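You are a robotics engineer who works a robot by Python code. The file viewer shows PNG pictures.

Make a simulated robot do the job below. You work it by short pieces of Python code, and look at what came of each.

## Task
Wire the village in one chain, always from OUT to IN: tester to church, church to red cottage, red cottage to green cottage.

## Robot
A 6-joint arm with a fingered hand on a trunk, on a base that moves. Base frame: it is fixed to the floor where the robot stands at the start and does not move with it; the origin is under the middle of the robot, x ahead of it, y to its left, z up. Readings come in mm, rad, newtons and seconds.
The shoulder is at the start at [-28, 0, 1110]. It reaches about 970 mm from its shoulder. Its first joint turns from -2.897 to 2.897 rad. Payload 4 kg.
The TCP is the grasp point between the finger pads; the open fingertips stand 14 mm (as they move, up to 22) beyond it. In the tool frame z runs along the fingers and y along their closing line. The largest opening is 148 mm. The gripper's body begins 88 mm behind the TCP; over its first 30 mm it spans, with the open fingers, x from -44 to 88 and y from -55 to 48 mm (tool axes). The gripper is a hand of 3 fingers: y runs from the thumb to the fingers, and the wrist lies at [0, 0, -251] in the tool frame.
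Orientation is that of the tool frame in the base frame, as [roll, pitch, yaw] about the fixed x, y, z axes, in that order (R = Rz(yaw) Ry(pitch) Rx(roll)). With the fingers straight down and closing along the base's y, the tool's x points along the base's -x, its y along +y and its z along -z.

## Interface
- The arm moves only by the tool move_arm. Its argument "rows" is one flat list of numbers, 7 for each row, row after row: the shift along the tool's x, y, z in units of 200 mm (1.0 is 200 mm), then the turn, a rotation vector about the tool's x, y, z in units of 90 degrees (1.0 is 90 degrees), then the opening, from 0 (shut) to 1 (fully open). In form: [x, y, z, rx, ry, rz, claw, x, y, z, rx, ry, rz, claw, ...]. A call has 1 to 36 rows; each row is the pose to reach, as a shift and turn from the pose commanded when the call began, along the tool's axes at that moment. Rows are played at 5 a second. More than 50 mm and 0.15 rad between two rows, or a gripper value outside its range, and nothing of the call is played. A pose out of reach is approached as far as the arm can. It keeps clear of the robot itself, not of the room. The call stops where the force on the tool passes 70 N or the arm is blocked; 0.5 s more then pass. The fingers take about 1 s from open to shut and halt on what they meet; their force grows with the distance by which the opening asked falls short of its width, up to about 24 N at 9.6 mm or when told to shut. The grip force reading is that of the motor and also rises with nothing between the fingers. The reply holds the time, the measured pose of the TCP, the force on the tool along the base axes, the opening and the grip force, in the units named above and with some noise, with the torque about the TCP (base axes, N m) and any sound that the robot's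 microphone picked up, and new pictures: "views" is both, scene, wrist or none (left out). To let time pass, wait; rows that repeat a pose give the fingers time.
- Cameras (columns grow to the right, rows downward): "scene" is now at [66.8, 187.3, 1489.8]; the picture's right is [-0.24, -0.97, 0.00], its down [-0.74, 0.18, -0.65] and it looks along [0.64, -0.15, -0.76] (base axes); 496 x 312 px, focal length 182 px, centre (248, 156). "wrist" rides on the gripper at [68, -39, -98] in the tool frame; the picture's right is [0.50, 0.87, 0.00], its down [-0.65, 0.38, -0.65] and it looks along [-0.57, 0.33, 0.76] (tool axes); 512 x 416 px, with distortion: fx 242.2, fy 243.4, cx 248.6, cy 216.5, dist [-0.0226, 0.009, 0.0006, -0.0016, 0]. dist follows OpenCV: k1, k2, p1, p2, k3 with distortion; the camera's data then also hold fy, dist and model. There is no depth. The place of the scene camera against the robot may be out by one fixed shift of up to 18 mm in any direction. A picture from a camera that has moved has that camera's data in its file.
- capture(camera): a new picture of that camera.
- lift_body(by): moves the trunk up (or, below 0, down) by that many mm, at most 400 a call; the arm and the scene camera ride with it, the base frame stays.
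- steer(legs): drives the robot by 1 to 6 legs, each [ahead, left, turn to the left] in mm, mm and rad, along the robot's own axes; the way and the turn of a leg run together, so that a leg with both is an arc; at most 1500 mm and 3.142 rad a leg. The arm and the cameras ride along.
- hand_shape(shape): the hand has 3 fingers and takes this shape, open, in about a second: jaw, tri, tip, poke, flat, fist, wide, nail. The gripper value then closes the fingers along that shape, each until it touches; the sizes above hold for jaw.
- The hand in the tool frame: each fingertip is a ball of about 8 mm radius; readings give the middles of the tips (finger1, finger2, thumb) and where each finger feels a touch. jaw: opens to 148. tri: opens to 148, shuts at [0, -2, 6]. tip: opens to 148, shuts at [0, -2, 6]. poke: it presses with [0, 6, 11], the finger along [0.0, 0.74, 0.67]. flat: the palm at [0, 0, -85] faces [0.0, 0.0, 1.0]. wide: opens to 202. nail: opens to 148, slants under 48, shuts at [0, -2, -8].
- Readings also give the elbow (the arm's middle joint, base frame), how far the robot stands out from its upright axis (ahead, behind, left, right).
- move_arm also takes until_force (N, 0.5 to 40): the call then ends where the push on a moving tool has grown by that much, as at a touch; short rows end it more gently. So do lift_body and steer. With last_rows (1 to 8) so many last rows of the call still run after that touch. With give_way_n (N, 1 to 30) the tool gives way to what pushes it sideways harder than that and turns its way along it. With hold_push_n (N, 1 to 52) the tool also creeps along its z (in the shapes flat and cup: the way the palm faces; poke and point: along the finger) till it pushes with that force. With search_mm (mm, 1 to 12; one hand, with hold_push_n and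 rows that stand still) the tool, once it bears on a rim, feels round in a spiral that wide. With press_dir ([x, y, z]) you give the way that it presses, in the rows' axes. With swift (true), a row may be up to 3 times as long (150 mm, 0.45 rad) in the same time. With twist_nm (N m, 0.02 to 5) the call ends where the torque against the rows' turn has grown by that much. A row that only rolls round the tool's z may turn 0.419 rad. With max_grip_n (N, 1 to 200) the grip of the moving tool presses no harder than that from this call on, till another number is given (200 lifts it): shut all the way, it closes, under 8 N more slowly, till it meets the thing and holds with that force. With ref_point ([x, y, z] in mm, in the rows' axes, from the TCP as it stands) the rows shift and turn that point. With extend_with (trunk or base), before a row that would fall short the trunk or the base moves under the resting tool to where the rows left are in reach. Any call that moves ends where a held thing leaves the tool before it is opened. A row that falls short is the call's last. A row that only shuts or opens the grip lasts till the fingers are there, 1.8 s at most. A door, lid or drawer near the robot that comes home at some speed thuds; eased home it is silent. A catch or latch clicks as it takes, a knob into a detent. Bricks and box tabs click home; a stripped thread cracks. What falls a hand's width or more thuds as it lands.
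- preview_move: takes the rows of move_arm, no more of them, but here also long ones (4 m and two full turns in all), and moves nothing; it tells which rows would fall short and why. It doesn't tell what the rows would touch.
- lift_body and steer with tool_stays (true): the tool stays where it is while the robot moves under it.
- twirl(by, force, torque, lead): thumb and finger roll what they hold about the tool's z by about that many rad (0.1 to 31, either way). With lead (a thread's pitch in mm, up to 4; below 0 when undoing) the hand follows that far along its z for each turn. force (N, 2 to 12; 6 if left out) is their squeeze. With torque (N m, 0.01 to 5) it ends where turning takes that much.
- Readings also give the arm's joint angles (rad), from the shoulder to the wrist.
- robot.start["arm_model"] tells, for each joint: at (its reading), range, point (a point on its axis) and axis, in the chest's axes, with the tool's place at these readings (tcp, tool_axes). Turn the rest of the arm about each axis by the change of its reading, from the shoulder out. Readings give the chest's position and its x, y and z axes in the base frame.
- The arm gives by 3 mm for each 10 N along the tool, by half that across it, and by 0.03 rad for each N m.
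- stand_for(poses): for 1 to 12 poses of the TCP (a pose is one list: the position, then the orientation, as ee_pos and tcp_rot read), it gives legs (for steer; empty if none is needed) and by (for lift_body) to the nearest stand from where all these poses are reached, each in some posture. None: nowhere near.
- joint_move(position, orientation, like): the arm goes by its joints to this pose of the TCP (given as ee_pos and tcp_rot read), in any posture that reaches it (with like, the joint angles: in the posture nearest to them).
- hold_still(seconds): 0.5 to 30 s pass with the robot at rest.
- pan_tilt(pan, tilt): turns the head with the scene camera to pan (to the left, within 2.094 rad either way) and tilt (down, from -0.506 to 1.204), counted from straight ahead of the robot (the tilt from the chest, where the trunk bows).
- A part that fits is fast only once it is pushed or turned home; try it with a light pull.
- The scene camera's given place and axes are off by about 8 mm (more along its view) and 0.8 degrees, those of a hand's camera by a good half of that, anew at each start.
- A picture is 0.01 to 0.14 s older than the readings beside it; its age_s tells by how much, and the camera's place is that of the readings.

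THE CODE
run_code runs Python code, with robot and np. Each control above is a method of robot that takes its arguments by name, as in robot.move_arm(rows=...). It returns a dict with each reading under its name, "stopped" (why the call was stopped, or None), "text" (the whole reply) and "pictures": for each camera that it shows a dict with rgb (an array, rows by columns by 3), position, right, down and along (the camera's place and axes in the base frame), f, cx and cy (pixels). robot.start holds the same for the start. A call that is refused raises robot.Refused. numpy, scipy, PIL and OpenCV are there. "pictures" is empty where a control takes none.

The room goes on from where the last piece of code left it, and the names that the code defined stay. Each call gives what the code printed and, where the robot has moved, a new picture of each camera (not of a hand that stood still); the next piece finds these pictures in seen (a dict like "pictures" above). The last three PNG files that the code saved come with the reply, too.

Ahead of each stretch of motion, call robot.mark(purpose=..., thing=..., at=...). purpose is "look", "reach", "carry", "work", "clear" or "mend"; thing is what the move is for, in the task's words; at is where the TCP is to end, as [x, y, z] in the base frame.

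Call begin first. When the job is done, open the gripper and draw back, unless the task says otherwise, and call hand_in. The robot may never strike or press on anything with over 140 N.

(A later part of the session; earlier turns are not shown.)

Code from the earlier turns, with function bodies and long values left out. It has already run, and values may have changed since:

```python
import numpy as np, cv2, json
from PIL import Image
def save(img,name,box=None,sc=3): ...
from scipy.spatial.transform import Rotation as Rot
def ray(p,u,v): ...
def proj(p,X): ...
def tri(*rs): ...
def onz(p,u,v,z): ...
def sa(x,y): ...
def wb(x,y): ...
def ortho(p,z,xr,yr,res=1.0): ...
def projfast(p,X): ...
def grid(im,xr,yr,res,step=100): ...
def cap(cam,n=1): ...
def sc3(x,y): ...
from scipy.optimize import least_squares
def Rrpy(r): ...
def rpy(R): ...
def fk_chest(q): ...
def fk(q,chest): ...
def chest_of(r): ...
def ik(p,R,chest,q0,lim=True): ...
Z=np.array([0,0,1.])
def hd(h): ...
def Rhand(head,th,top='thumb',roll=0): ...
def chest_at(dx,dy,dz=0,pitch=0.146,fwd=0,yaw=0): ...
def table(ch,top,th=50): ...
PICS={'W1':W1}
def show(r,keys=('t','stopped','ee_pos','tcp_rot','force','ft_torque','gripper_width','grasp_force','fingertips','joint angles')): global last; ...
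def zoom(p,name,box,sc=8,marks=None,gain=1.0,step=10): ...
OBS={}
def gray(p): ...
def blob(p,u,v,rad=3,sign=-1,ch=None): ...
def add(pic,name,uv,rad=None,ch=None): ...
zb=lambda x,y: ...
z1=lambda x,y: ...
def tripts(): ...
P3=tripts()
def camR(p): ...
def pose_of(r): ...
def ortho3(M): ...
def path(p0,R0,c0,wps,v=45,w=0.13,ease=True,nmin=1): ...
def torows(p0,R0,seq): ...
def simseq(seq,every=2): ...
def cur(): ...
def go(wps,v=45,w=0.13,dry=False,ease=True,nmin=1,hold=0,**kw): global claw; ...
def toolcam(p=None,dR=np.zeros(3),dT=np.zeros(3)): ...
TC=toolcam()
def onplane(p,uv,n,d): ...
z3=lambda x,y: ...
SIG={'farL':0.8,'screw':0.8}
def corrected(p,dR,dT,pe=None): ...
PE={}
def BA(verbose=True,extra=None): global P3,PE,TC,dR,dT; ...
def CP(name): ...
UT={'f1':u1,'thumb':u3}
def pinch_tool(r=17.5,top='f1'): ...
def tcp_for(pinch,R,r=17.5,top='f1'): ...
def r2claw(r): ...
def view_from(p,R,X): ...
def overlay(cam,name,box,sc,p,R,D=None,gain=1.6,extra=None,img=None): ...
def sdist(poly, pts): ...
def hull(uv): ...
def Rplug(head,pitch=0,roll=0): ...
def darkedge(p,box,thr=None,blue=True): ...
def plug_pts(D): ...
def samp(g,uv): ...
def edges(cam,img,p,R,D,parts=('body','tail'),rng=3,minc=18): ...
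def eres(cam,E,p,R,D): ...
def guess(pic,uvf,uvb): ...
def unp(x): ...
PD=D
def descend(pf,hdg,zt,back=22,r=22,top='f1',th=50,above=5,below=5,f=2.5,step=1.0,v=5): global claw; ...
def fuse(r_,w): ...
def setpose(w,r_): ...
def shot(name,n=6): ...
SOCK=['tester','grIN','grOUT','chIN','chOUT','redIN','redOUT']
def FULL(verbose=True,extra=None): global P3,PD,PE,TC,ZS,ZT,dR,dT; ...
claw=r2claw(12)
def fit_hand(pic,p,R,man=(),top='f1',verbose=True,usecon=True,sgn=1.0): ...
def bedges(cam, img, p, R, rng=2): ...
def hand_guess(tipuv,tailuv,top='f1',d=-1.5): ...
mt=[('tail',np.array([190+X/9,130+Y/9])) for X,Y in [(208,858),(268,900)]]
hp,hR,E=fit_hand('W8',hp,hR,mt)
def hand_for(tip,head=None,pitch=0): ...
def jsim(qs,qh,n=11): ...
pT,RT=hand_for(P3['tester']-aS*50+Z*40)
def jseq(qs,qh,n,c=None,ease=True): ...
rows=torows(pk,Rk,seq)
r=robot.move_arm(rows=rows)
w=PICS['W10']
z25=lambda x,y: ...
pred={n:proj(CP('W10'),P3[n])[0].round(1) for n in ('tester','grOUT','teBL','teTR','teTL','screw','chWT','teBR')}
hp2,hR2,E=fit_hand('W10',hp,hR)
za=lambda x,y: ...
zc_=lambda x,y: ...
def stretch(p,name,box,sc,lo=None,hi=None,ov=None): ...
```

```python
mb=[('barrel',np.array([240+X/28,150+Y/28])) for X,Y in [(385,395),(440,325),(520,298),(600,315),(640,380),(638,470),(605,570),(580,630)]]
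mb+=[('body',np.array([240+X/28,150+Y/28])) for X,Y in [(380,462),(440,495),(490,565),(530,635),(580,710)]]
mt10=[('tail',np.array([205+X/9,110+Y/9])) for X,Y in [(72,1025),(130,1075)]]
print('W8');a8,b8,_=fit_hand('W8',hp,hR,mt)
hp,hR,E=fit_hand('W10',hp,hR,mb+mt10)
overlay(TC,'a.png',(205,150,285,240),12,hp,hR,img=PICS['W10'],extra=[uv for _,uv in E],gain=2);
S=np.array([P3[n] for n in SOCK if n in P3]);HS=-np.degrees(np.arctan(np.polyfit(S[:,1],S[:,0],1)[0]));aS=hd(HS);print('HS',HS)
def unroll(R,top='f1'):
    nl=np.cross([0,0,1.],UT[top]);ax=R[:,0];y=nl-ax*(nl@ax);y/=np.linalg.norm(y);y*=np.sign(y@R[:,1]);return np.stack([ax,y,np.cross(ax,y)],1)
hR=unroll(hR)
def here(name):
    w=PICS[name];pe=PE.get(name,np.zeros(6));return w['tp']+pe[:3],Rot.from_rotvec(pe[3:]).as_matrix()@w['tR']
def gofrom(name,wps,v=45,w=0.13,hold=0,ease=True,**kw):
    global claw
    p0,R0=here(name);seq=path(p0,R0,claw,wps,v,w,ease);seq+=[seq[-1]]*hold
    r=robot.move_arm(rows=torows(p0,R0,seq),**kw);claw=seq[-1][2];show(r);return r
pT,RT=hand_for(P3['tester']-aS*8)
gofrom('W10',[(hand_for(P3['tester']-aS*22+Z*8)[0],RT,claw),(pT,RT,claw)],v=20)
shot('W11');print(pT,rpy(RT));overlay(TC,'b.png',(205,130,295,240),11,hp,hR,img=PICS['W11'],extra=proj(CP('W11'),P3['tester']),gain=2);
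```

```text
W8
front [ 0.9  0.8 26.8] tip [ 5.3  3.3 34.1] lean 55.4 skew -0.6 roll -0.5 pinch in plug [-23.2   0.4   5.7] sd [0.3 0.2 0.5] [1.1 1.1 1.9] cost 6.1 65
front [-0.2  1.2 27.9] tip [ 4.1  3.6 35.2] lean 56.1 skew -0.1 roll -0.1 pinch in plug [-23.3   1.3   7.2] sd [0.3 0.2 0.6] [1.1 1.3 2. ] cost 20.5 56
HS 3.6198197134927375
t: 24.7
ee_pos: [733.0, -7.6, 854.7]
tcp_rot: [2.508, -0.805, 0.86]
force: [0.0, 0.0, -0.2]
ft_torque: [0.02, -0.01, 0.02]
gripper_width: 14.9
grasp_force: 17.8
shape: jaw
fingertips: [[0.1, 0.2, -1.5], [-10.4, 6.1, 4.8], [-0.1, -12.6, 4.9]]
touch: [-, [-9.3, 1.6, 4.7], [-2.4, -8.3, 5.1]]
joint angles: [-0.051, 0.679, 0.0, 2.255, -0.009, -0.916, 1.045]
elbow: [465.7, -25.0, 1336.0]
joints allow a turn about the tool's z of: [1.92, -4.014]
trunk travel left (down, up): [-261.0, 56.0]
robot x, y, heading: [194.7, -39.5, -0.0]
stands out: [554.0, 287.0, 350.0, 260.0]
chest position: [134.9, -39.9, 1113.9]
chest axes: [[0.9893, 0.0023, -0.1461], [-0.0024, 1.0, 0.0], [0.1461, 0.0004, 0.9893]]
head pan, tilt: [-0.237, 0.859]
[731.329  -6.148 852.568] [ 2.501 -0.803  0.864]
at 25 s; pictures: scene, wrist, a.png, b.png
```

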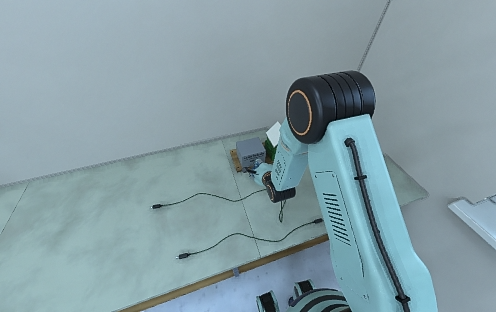

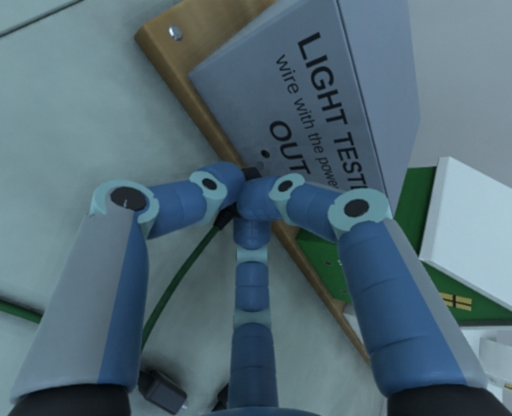

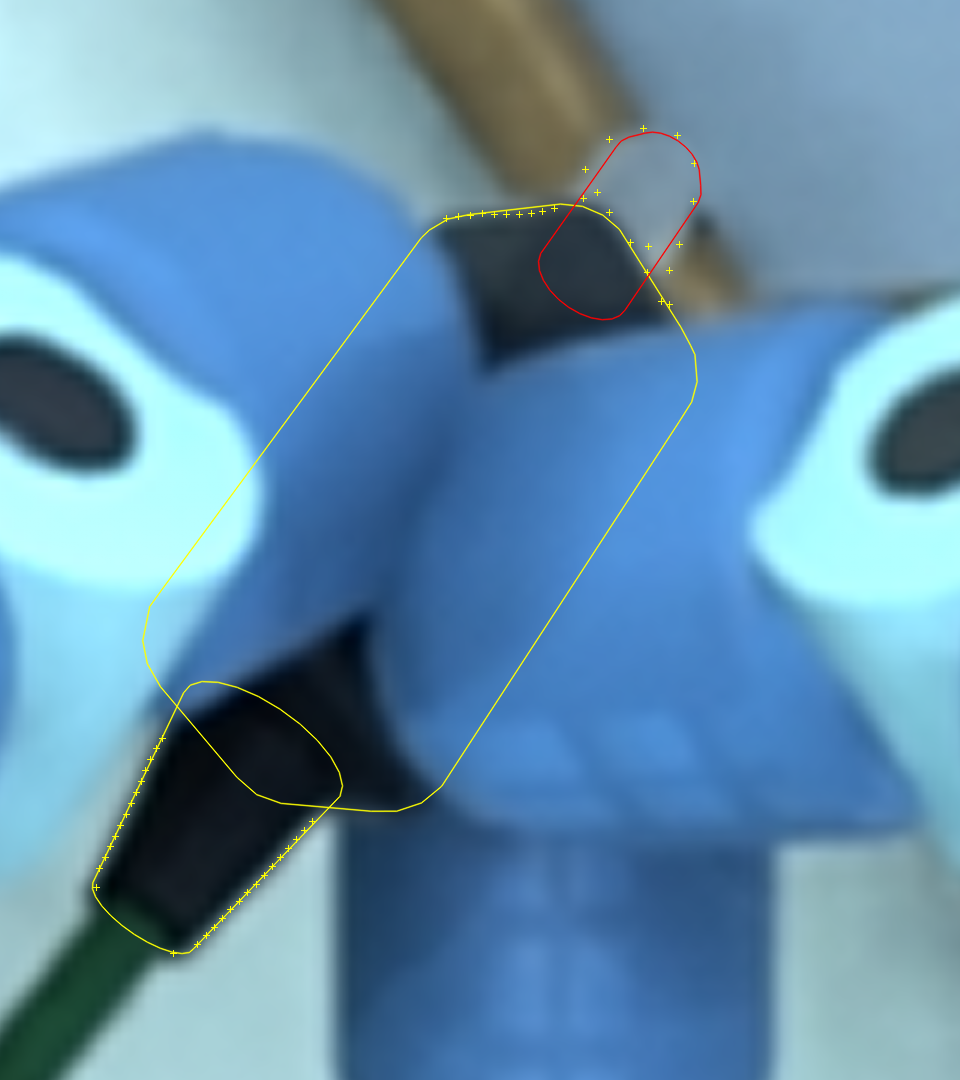

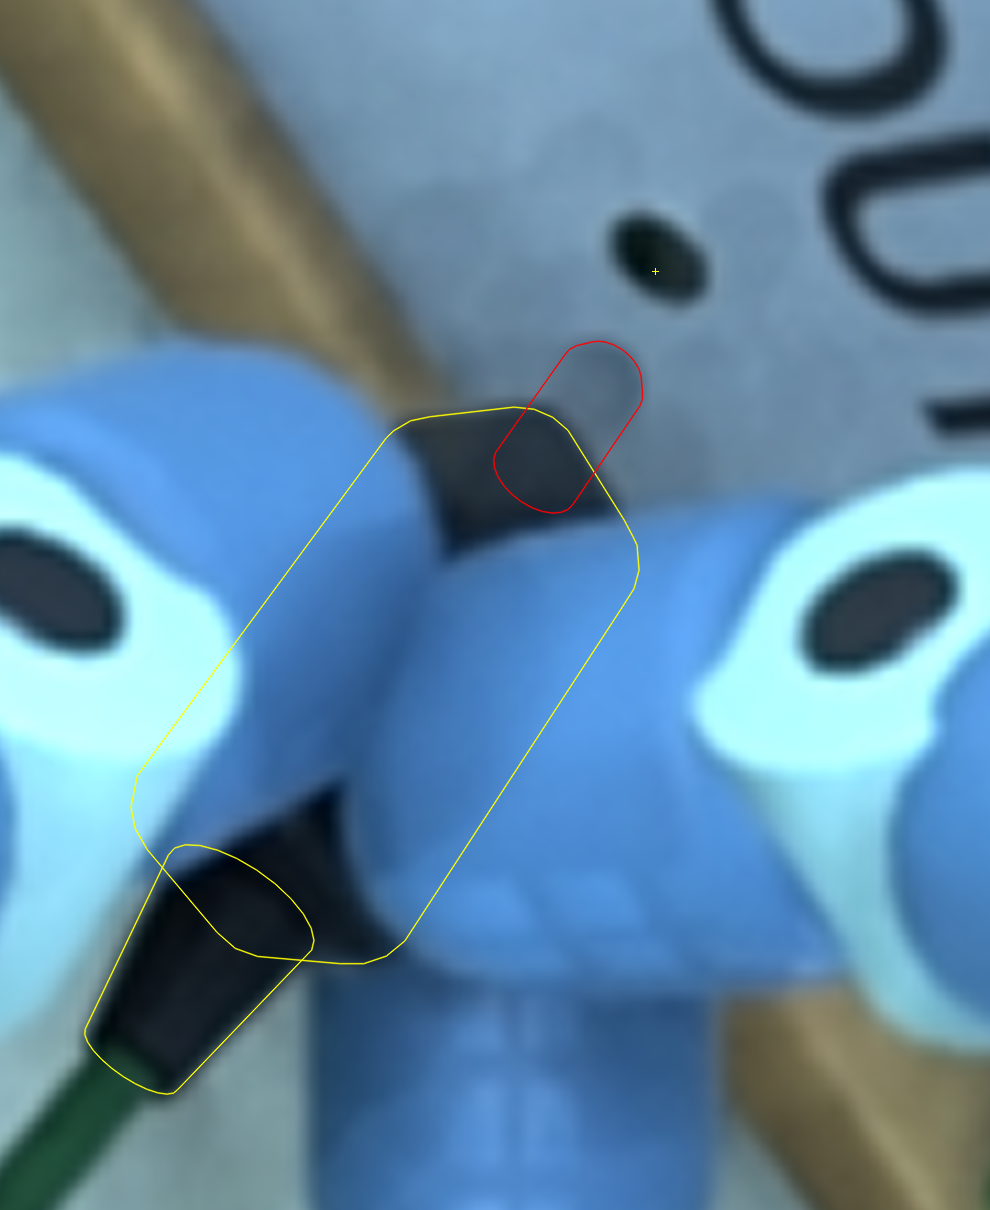

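```python
def ell(pic,u,v,rad=7,ch=None):
    # centre of the whole dark opening (half-level outline)
    a=PICS[pic]['rgbf'];g=a.mean(2) if ch is None else a[...,ch]
    for it in range(3):
        ys,xs=np.mgrid[-rad:rad:.125,-rad:rad:.125];w=samp(g,np.stack([xs+u,ys+v],-1));rr=np.hypot(xs,ys)
        bg=np.median(w[(rr>rad*.85)&(rr<rad)]);lo=np.percentile(w[rr<rad*.3],70);m=(w<(bg+lo)/2)&(rr<rad)
        u+=xs[m].mean();v+=ys[m].mean()
    return float(u),float(v)
OBS[('W11','tester')]=ell('W11',264.9,153.5);OBS[('W10','tester')]=ell('W10',255.9,121.6,6);print(OBS[('W11','tester')],OBS[('W10','tester')])
add('W11','screw',blob(PICS['W11'],175,33,9,sign=1,ch=2))
FULL(verbose=False)
print(PE['W11'],PE['W10'])
h2,R2,E=fit_hand('W11',hp,hR,[('tail',np.array([205+X/11,130+Y/11])) for X,Y in [(88,1040),(165,1100)]])
def offs(name,sock,hp_=None,hR_=None):
    hp_=hp if hp_ is None else hp_;hR_=hR if hR_ is None else hR_
    p,R=here(name);tip=p+R@(hp_+hR_[:,0]*PD['Lb']);ax=R@hR_[:,0];d=P3[sock]-tip
    print('tip',tip.round(1),'to socket: ahead %.1f left %.1f up %.1f'%(d@aS,d@np.cross(Z,aS),d[2]),'axis head %.1f pitch %.1f'%(np.degrees(np.arctan2(ax[1],ax[0])),np.degrees(np.arcsin(ax[2]))));return d
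offs('W11','tester');offs('W11','tester',h2,R2)
im,q=stretch(PICS['W11'],None,(240,140,280,180),25,np.array([45,55,65]),np.array([85,105,125]))
overlay(TC,'a.png',(240,140,280,180),25,h2,R2,img=q,gain=1);Image.fromarray(im).save('b.png')
```

```text
(264.83343048769467, 153.61186291063657) (255.94581604716114, 121.68173347686837)
dR [-0.0074, 0.0026, -0.0025] [0.0016, 0.0014, 0.0019] dT [-5.95  0.83  2.96] [0.6  0.42 1.04] cost 20.2 ZT 799.2 {'L': 29.95, 'W': 12.93, 'H': 12.85, 'rc': 3.4, 'Lb': 8.84, 'rb': 2.46, 'Ls': 9.72, 'rs0': 4.13, 'rs1': 2.57}
farL [801.4 379.2  83.2]
farR [ 736.7 -157.7  -96.5]
nearR [ 454.1 -190.3  -90.7]
chIN [ 788.8 -281.9  837.6] [1.2 0.8 0.9]
chOUT [ 792.3 -335.7  837.6] [1.3 0.9 0.9]
grIN [ 778.8 -127.3  837.6] [0.8 0.7 0.9]
grOUT [ 782.6 -181.1  837.5] [0.7 0.8 0.8]
tester [771.5  -4.7 837.7] [0.7 0.4 0.8]
[ 0.124 -0.437 -0.241 -0.     0.    -0.   ] [-0.053  0.35   0.148  0.    -0.     0.   ]
front [-0.   1.2 27.5] tip [ 4.3  3.6 34.8] lean 56.3 skew -0.2 roll -1.6 pinch in plug [-22.5   1.1   7. ] sd [0.3 0.2 0.6] [1.  1.1 1.8] cost 4.6 57
tip [763.9  -6.2 838.3] to socket: ahead 7.7 left 1.0 up -0.7 axis head 3.6 pitch -0.1
tip [763.6  -6.1 838.6] to socket: ahead 7.9 left 0.9 up -1.0 axis head 3.7 pitch -0.2
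at 25 s; pictures: a.png, b.png
```

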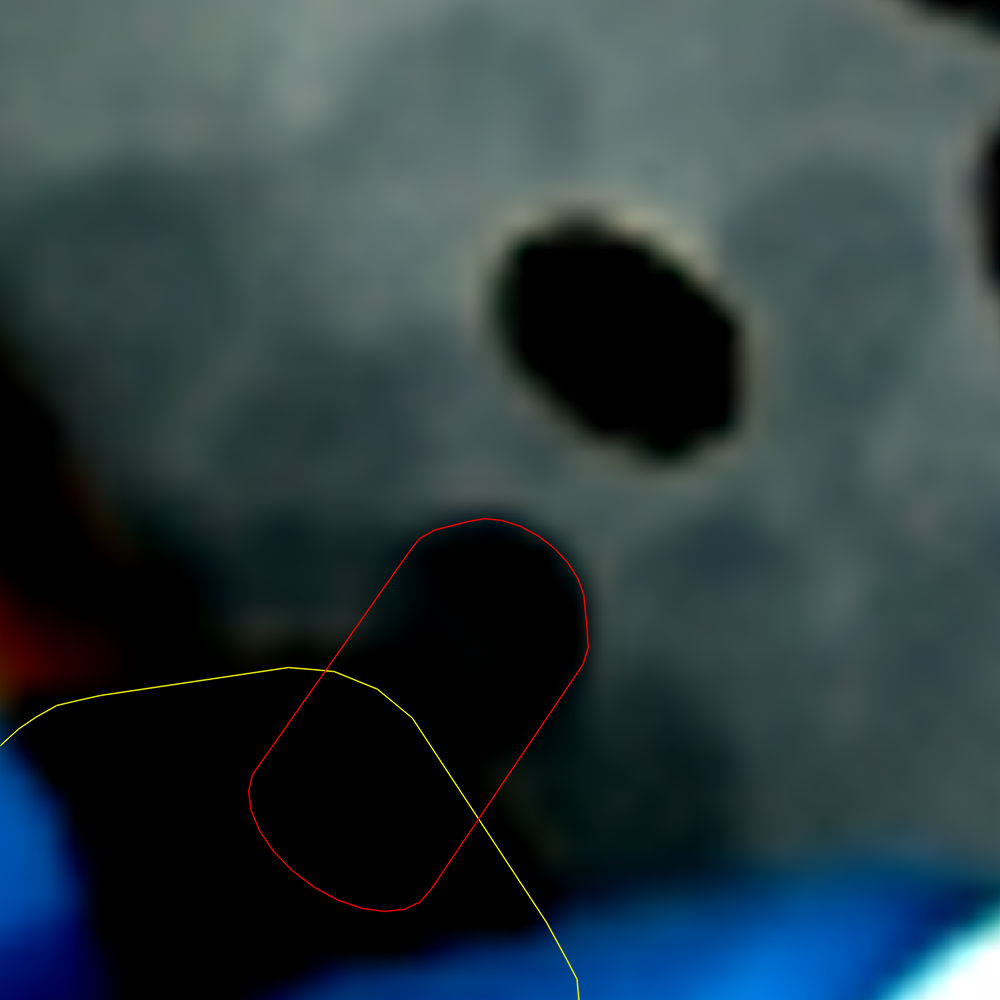

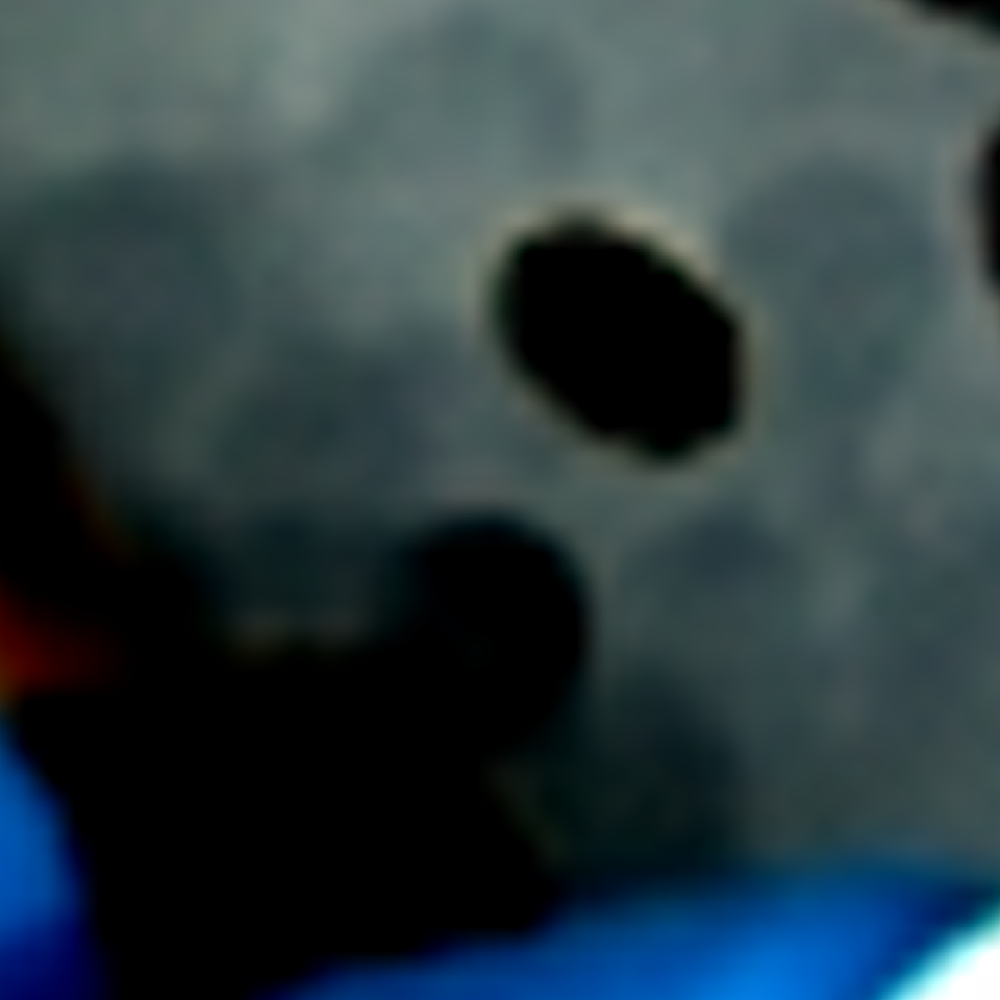

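```python
aL=np.cross(Z,aS)
def rel(ds,name=None,claws=None,**kw):
    # shifts in the base frame from the commanded pose, no turn
    global claw
    R=cur()[1];rows=[]
    for i,d in enumerate(ds): rows+=list(R.T@np.array(d,float)/200)+[0,0,0,claw if claws is None else claws[i]]
    r=robot.move_arm(rows=[float(v) for v in rows],**kw)
    if claws is not None: claw=claws[-1]
    show(r);return r
hp,hR=h2,unroll(R2)
lat=aL*0.95-Z*0.8
robot.mark(purpose='work',thing='plug into the tester OUT',at=[float(v) for v in here('W11')[0]+aS*17+lat])
rel([aS*2+lat*.6,aS*4.5+lat]+[aS*d+lat for d in np.arange(6,17.1,1.0)],until_force=4)
shot('W12');offs('W12','tester');overlay(TC,'a.png',(205,130,295,240),11,hp,hR,img=PICS['W12'],extra=proj(CP('W12'),P3['tester']),gain=2);zoom(PICS['W12'],'b.png',(235,140,285,190),20,gain=2.2);
```

```text
t: 27.7
ee_pos: [744.1, -6.1, 853.8]
tcp_rot: [2.508, -0.805, 0.86]
force: [-0.3, -1.3, -0.2]
ft_torque: [-0.01, 0.0, -0.03]
gripper_width: 15.0
grasp_force: 17.8
shape: jaw
fingertips: [[0.3, 0.5, -3.6], [-10.4, 6.1, 4.8], [-0.1, -12.6, 4.9]]
touch: [[-3.4, -3.3, 4.5], [-8.8, 1.9, 4.8], [-2.3, -9.4, 4.1]]
joint angles: [-0.054, 0.688, 0.0, 2.217, -0.003, -0.887, 1.044]
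elbow: [466.9, -24.1, 1332.1]
joints allow a turn about the tool's z of: [1.92, -4.014]
trunk travel left (down, up): [-261.0, 56.0]
robot x, y, heading: [194.7, -39.5, -0.0]
stands out: [566.0, 287.0, 350.0, 260.0]
chest position: [134.9, -40.0, 1113.8]
chest axes: [[0.9893, 0.0023, -0.146], [-0.0024, 1.0, 0.0001], [0.146, 0.0003, 0.9893]]
head pan, tilt: [-0.237, 0.859]
stopped in row 13: the force on the tool changed by as much as was asked; the commanded pose now lies on the row's line, as far along as the tool got
tip [775.1  -4.6 838.2] to socket: ahead -3.6 left 0.2 up -0.5 axis head 3.7 pitch -0.2
at 28 s; pictures: scene, wrist, a.png, b.png
```

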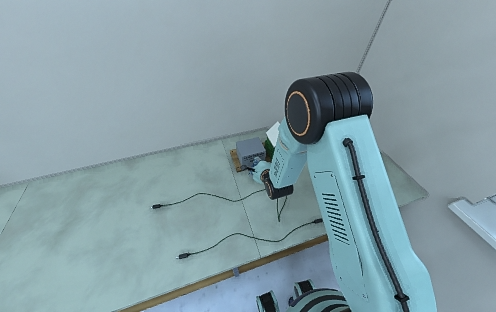

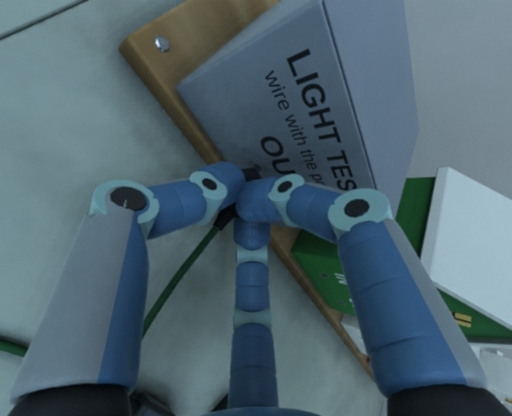

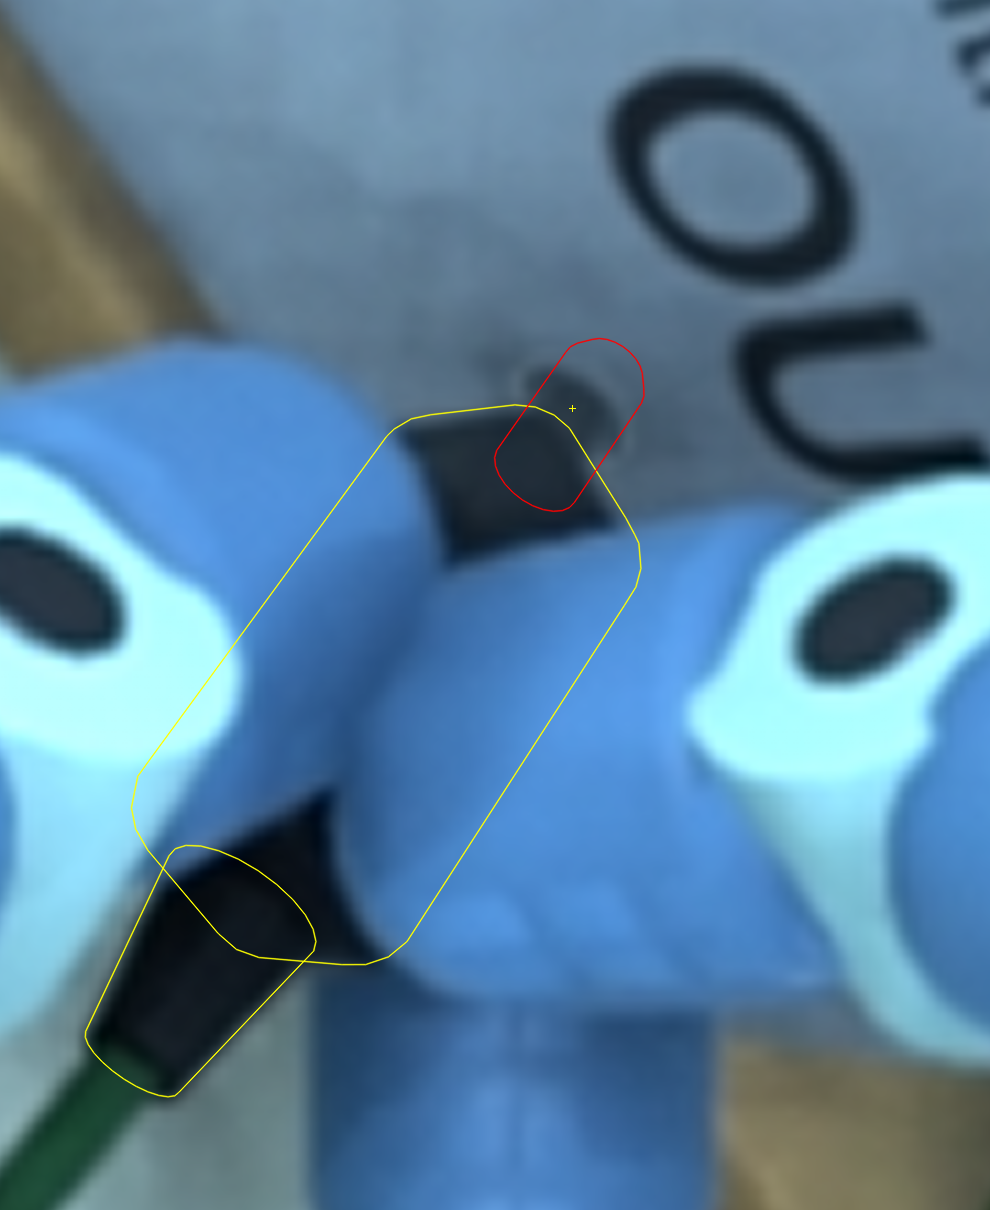

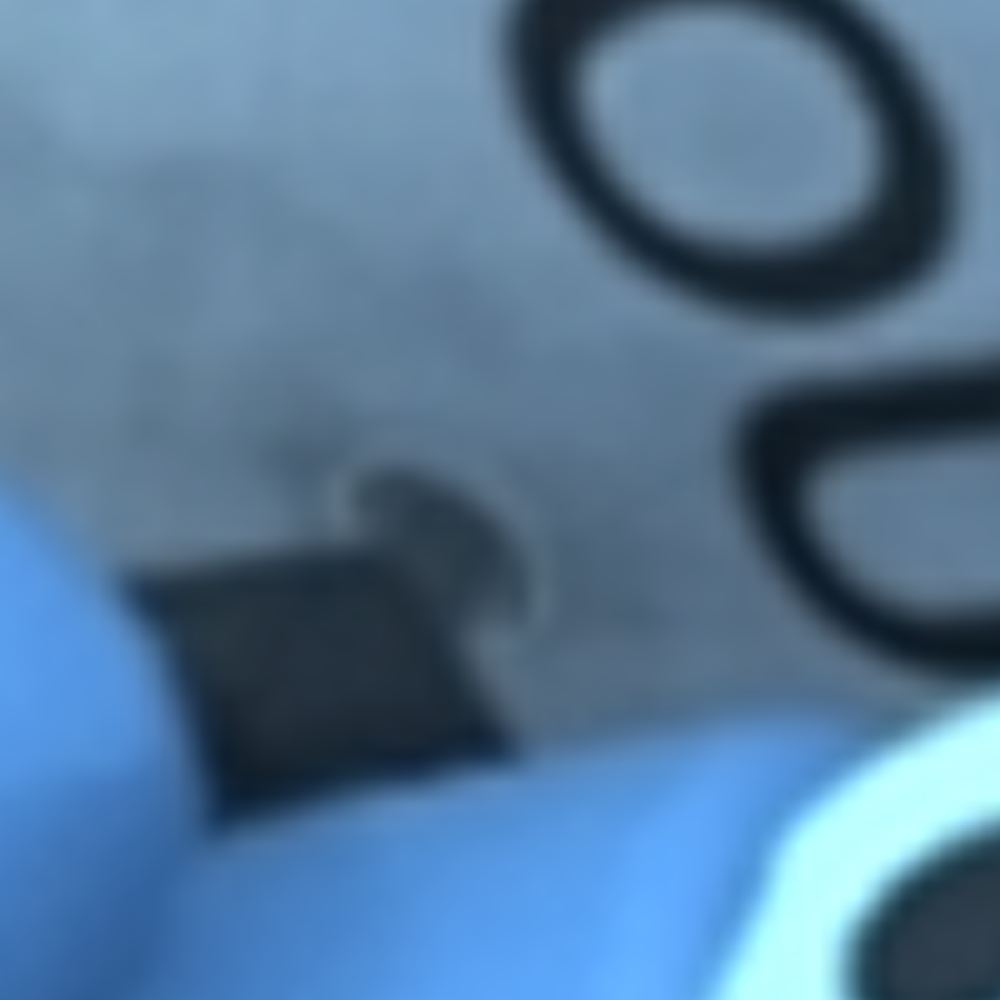

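```python
rel([aS*d-Z*0.3 for d in np.arange(1.2,12.1,1.2)],until_force=15)
shot('W13');offs('W13','tester');overlay(TC,'a.png',(205,130,295,240),11,hp,hR,img=PICS['W13'],extra=proj(CP('W13'),P3['tester']),gain=2);zoom(PICS['W13'],'b.png',(235,140,285,190),20,gain=2.2);
```

```text
t: 30.2
ee_pos: [749.3, -4.9, 852.9]
tcp_rot: [2.509, -0.799, 0.865]
force: [-10.9, -3.1, 1.3]
ft_torque: [-0.02, 0.12, -0.05]
gripper_width: 15.8
grasp_force: 19.5
shape: jaw
fingertips: [[-0.7, -1.1, -2.7], [-11.6, 6.4, 4.2], [0.1, -12.8, 4.0]]
touch: [[-3.2, -5.2, 4.8], [-9.1, 2.6, 5.7], [-3.4, -8.7, 4.0]]
joint angles: [-0.052, 0.688, 0.0, 2.192, -0.009, -0.859, 1.04]
elbow: [466.9, -24.1, 1332.1]
joints allow a turn about the tool's z of: [1.92, -4.014]
trunk travel left (down, up): [-261.0, 56.0]
robot x, y, heading: [194.6, -39.5, -0.0]
stands out: [571.0, 288.0, 350.0, 260.0]
chest position: [134.2, -39.8, 1114.1]
chest axes: [[0.9894, 0.0023, -0.1449], [-0.0023, 1.0, 0.0003], [0.1449, 0.0001, 0.9894]]
head pan, tilt: [-0.237, 0.859]
tip [781.4  -4.  838.1] to socket: ahead -10.0 left -0.1 up -0.5 axis head 4.1 pitch -0.4
at 31 s; pictures: scene, wrist, a.png, b.png
```

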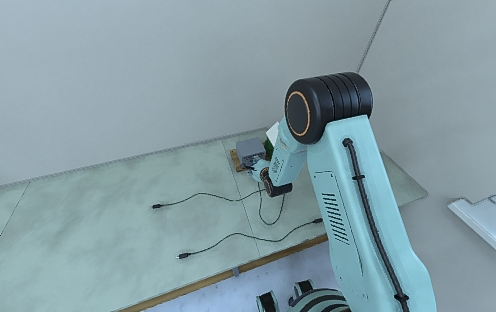

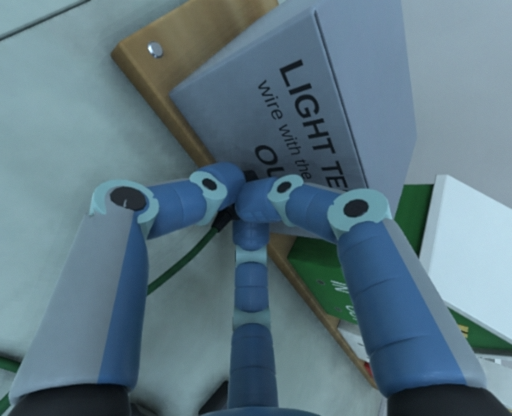

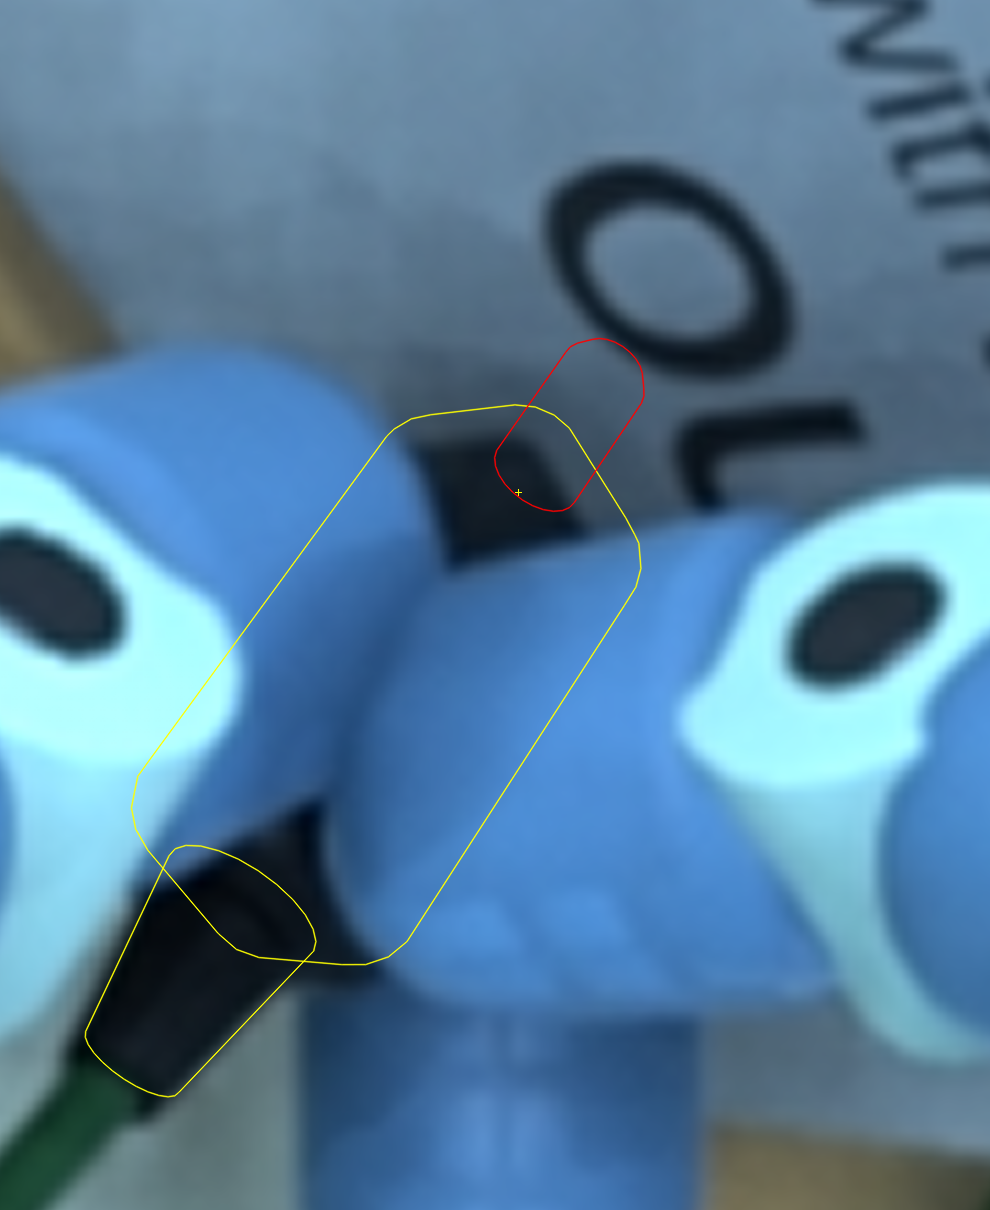

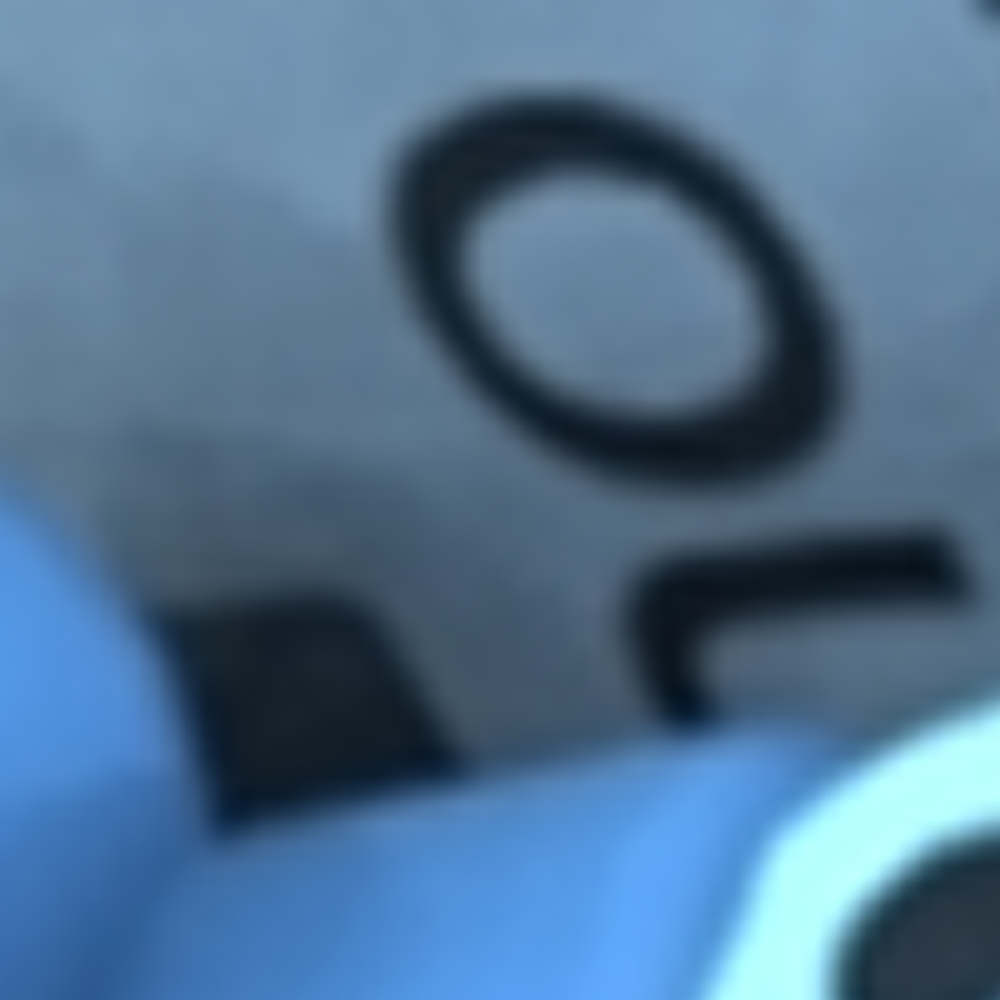

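```python
def wallimg(cam,img,c,yr=(-35,35),zr=(-10,45),res=0.25):
    ys=np.arange(yr[1],yr[0],-res);zs=np.arange(zr[1],zr[0],-res);ZZ,YY=np.meshgrid(zs,ys,indexing='ij')
    P=c+YY.reshape(-1,1)*aL+ZZ.reshape(-1,1)*Z;uv=projfast(cam,P).reshape(YY.shape+(2,))
    return np.stack([samp(img['rgbf'][...,k],uv) for k in range(3)],-1)
def wallshift(ref,new,sock,yr=(-4,24),zr=(7,22)):
    # shift (in the wall's plane) of the lettering in `new` against `ref`
    A=wallimg(CP(ref),PICS[ref],P3[sock],yr,zr).mean(2);hpf=lambda a:a-cv2.GaussianBlur(a,(0,0),8)
    def f(x):
        B=wallimg(CP(new),PICS[new],P3[sock]+aL*x[0]+Z*x[1],yr,zr).mean(2);a,b=hpf(A),hpf(B);return (a/a.std()-b/b.std()).ravel()
    o=least_squares(f,[0.01,0.01],diff_step=None,x_scale=1,jac=lambda x:np.stack([(f(x+d)-f(x-d))/.2 for d in np.eye(2)*.1],1))
    return o.x,np.sqrt(2*o.cost/A.size)
def depth_in(pic,sock,ref,man=(),yr=(-4,24),zr=(7,22),d0=8,show_=True,box=(205,130,295,240),sc=11):
    sh,e=wallshift(ref,pic,sock,yr,zr);c=P3[sock]+aL*sh[0]+Z*sh[1];cam=CP(pic);w=PICS[pic]
    def pose(y): R=Rplug(HS+y[1],y[2],y[3]);return c+aL*y[4]+Z*y[5]-R[:,0]*(PD['Lb']-y[0]),R
    y=np.array([d0,0,0,0,0,0.])
    for it in range(4):
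        E=edges(cam,w,*pose(y),PD,rng=3 if it<2 else 1.5,minc=7)+list(man)
        o=least_squares(lambda y:np.r_[eres(cam,E,*pose(y),PD)/.4,y[1:3]/2,y[3]/5,y[4:]/.2],y,loss='soft_l1',f_scale=1.5);y=o.x
    sd=np.sqrt(np.diag(np.linalg.inv(o.jac.T@o.jac)))
    print('shift',sh.round(2),round(e,2),'depth %.2f of %.2f'%(y[0],PD['Lb']),'angles',y[1:4].round(1),'off',y[4:].round(2),'sd',sd.round(2),len(E),round(o.cost,1))
    if show_: overlay(cam,show_ if isinstance(show_,str) else 'a.png',box,sc,*pose(y),extra=[uv for _,uv in E],gain=2.2)
    return y
depth_in('W12','tester','W11',d0=3,show_='b.png');depth_in('W13','tester','W11',man=[('tail',np.array([205+X/11,130+Y/11])) for X,Y in [(68,1062),(147,1122)]])
Image.fromarray(np.clip(np.hstack([wallimg(CP(k),PICS[k],P3['tester']) for k in ('W11','W12','W13')])*1.8,0,255).astype(np.uint8)).resize((1260,330)).save('c.png')
```

```text
shift [-0.37 -0.42] 0.15 depth 3.63 of 8.84 angles [ 0.4 -0.7 -1.4] off [-0.14 -0.01] sd [0.34 1.12 1.63 2.99 0.16 0.18] 39 1.2
shift [-0.37 -0.75] 0.62 depth 8.36 of 8.84 angles [-1.1 -2.5  1. ] off [-0.27  0.02] sd [0.41 0.89 1.56 3.91 0.22 0.2 ] 38 3.2
at 31 s; pictures: b.png, a.png, c.png
```

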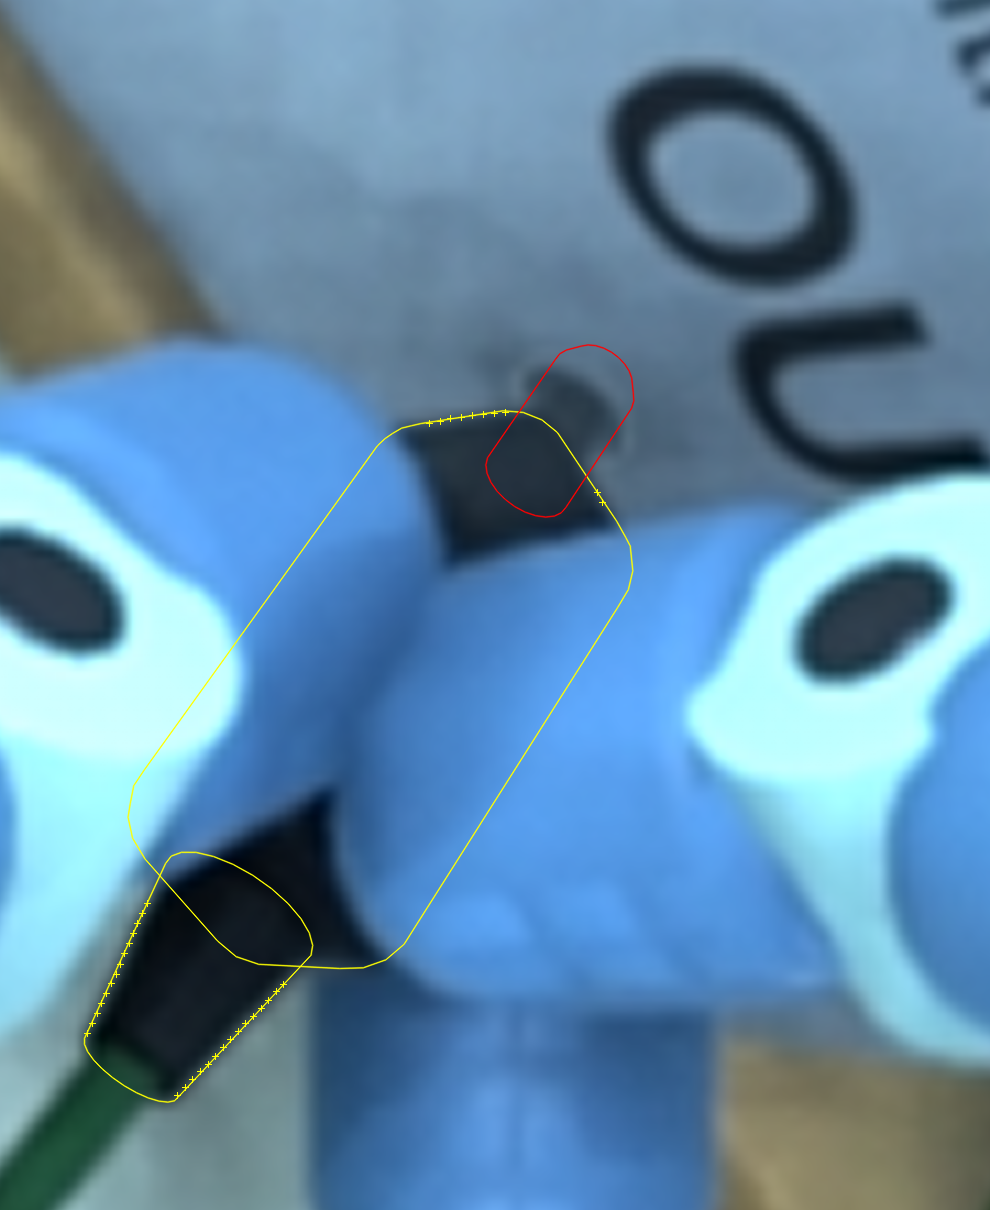

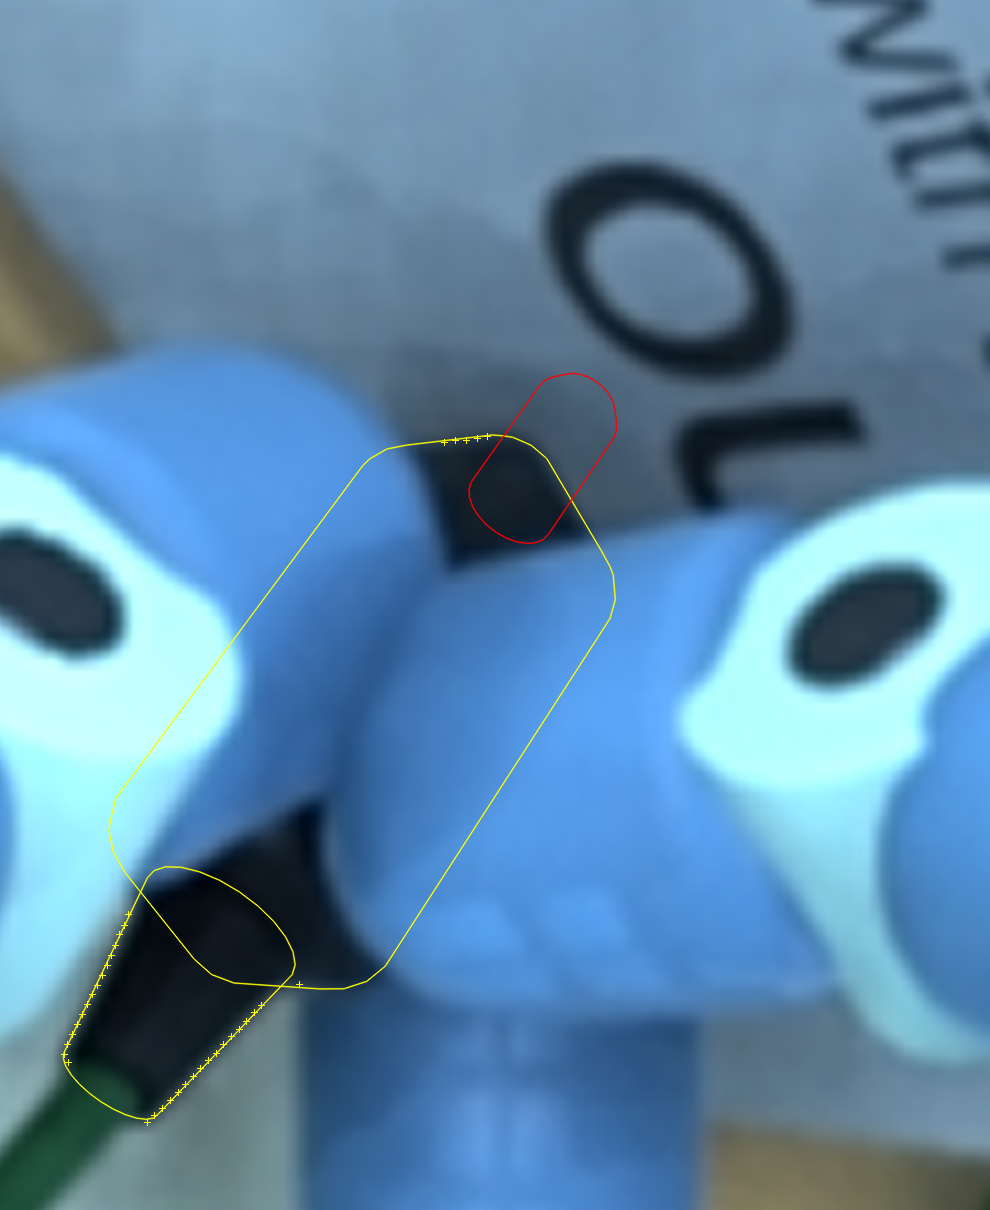

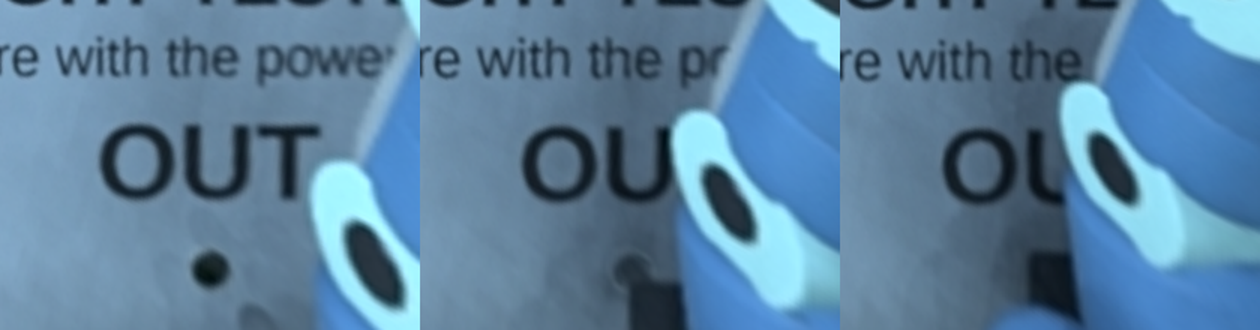

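```python
rel([aS*d for d in (1.2,2.4,3.5,3.5,3.5)],until_force=8)
shot('W14');offs('W14','tester')
for k in ('W13','W14'): depth_in(k,'tester','W11',yr=(0,24),show_=False)
ims=[]
for k in ('W13','W14'):
    sh,_=wallshift('W11',k,'tester',(0,24));ims.append(wallimg(CP(k),PICS[k],P3['tester']+aL*sh[0]+Z*sh[1],(-12,18),(-12,22),0.05))
Image.fromarray(np.clip(np.hstack(ims)*2.3,0,255).astype(np.uint8)).save('a.png')
```

```text
t: 32.3
ee_pos: [752.7, -5.2, 853.8]
tcp_rot: [2.51, -0.798, 0.864]
force: [-16.1, -3.7, 1.3]
mean force: [-15.56, -3.62, 0.94]
ft_torque: [-0.01, 0.11, -0.02]
gripper_width: 16.5
grasp_force: 20.5
shape: jaw
fingertips: [[-0.7, -1.1, -2.7], [-11.6, 6.4, 4.2], [0.1, -12.8, 4.0]]
touch: [[-2.9, -5.4, 3.9], [-10.0, 2.1, 4.3], [-3.1, -9.2, 3.5]]
joint angles: [-0.052, 0.689, 0.0, 2.185, -0.009, -0.85, 1.04]
elbow: [466.1, -26.5, 1332.1]
joints allow a turn about the tool's z of: [1.92, -4.014]
trunk travel left (down, up): [-261.0, 56.0]
robot x, y, heading: [194.6, -39.5, -0.0]
stands out: [573.0, 288.0, 350.0, 260.0]
chest position: [133.8, -39.9, 1114.1]
chest axes: [[0.9895, 0.0024, -0.1446], [-0.0023, 1.0, 0.0003], [0.1446, 0.0, 0.9895]]
head pan, tilt: [-0.237, 0.859]
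heard: snap
tip [783.7  -3.2 838.5] to socket: ahead -12.3 left -0.7 up -0.9 axis head 4.1 pitch -0.5
shift [-0.42 -0.76] 0.16 depth 8.39 of 8.84 angles [-1.1 -2.4  0.8] off [-0.25  0.02] sd [0.4  0.9  1.56 3.97 0.21 0.2 ] 37 2.6
shift [0.89 0.68] 0.16 depth 9.62 of 8.84 angles [-1.2 -2.8 -0.4] off [-0.38  0.02] sd [0.43 1.02 1.81 3.97 0.24 0.2 ] 37 4.5
at 32 s; pictures: scene, wrist, a.png
```

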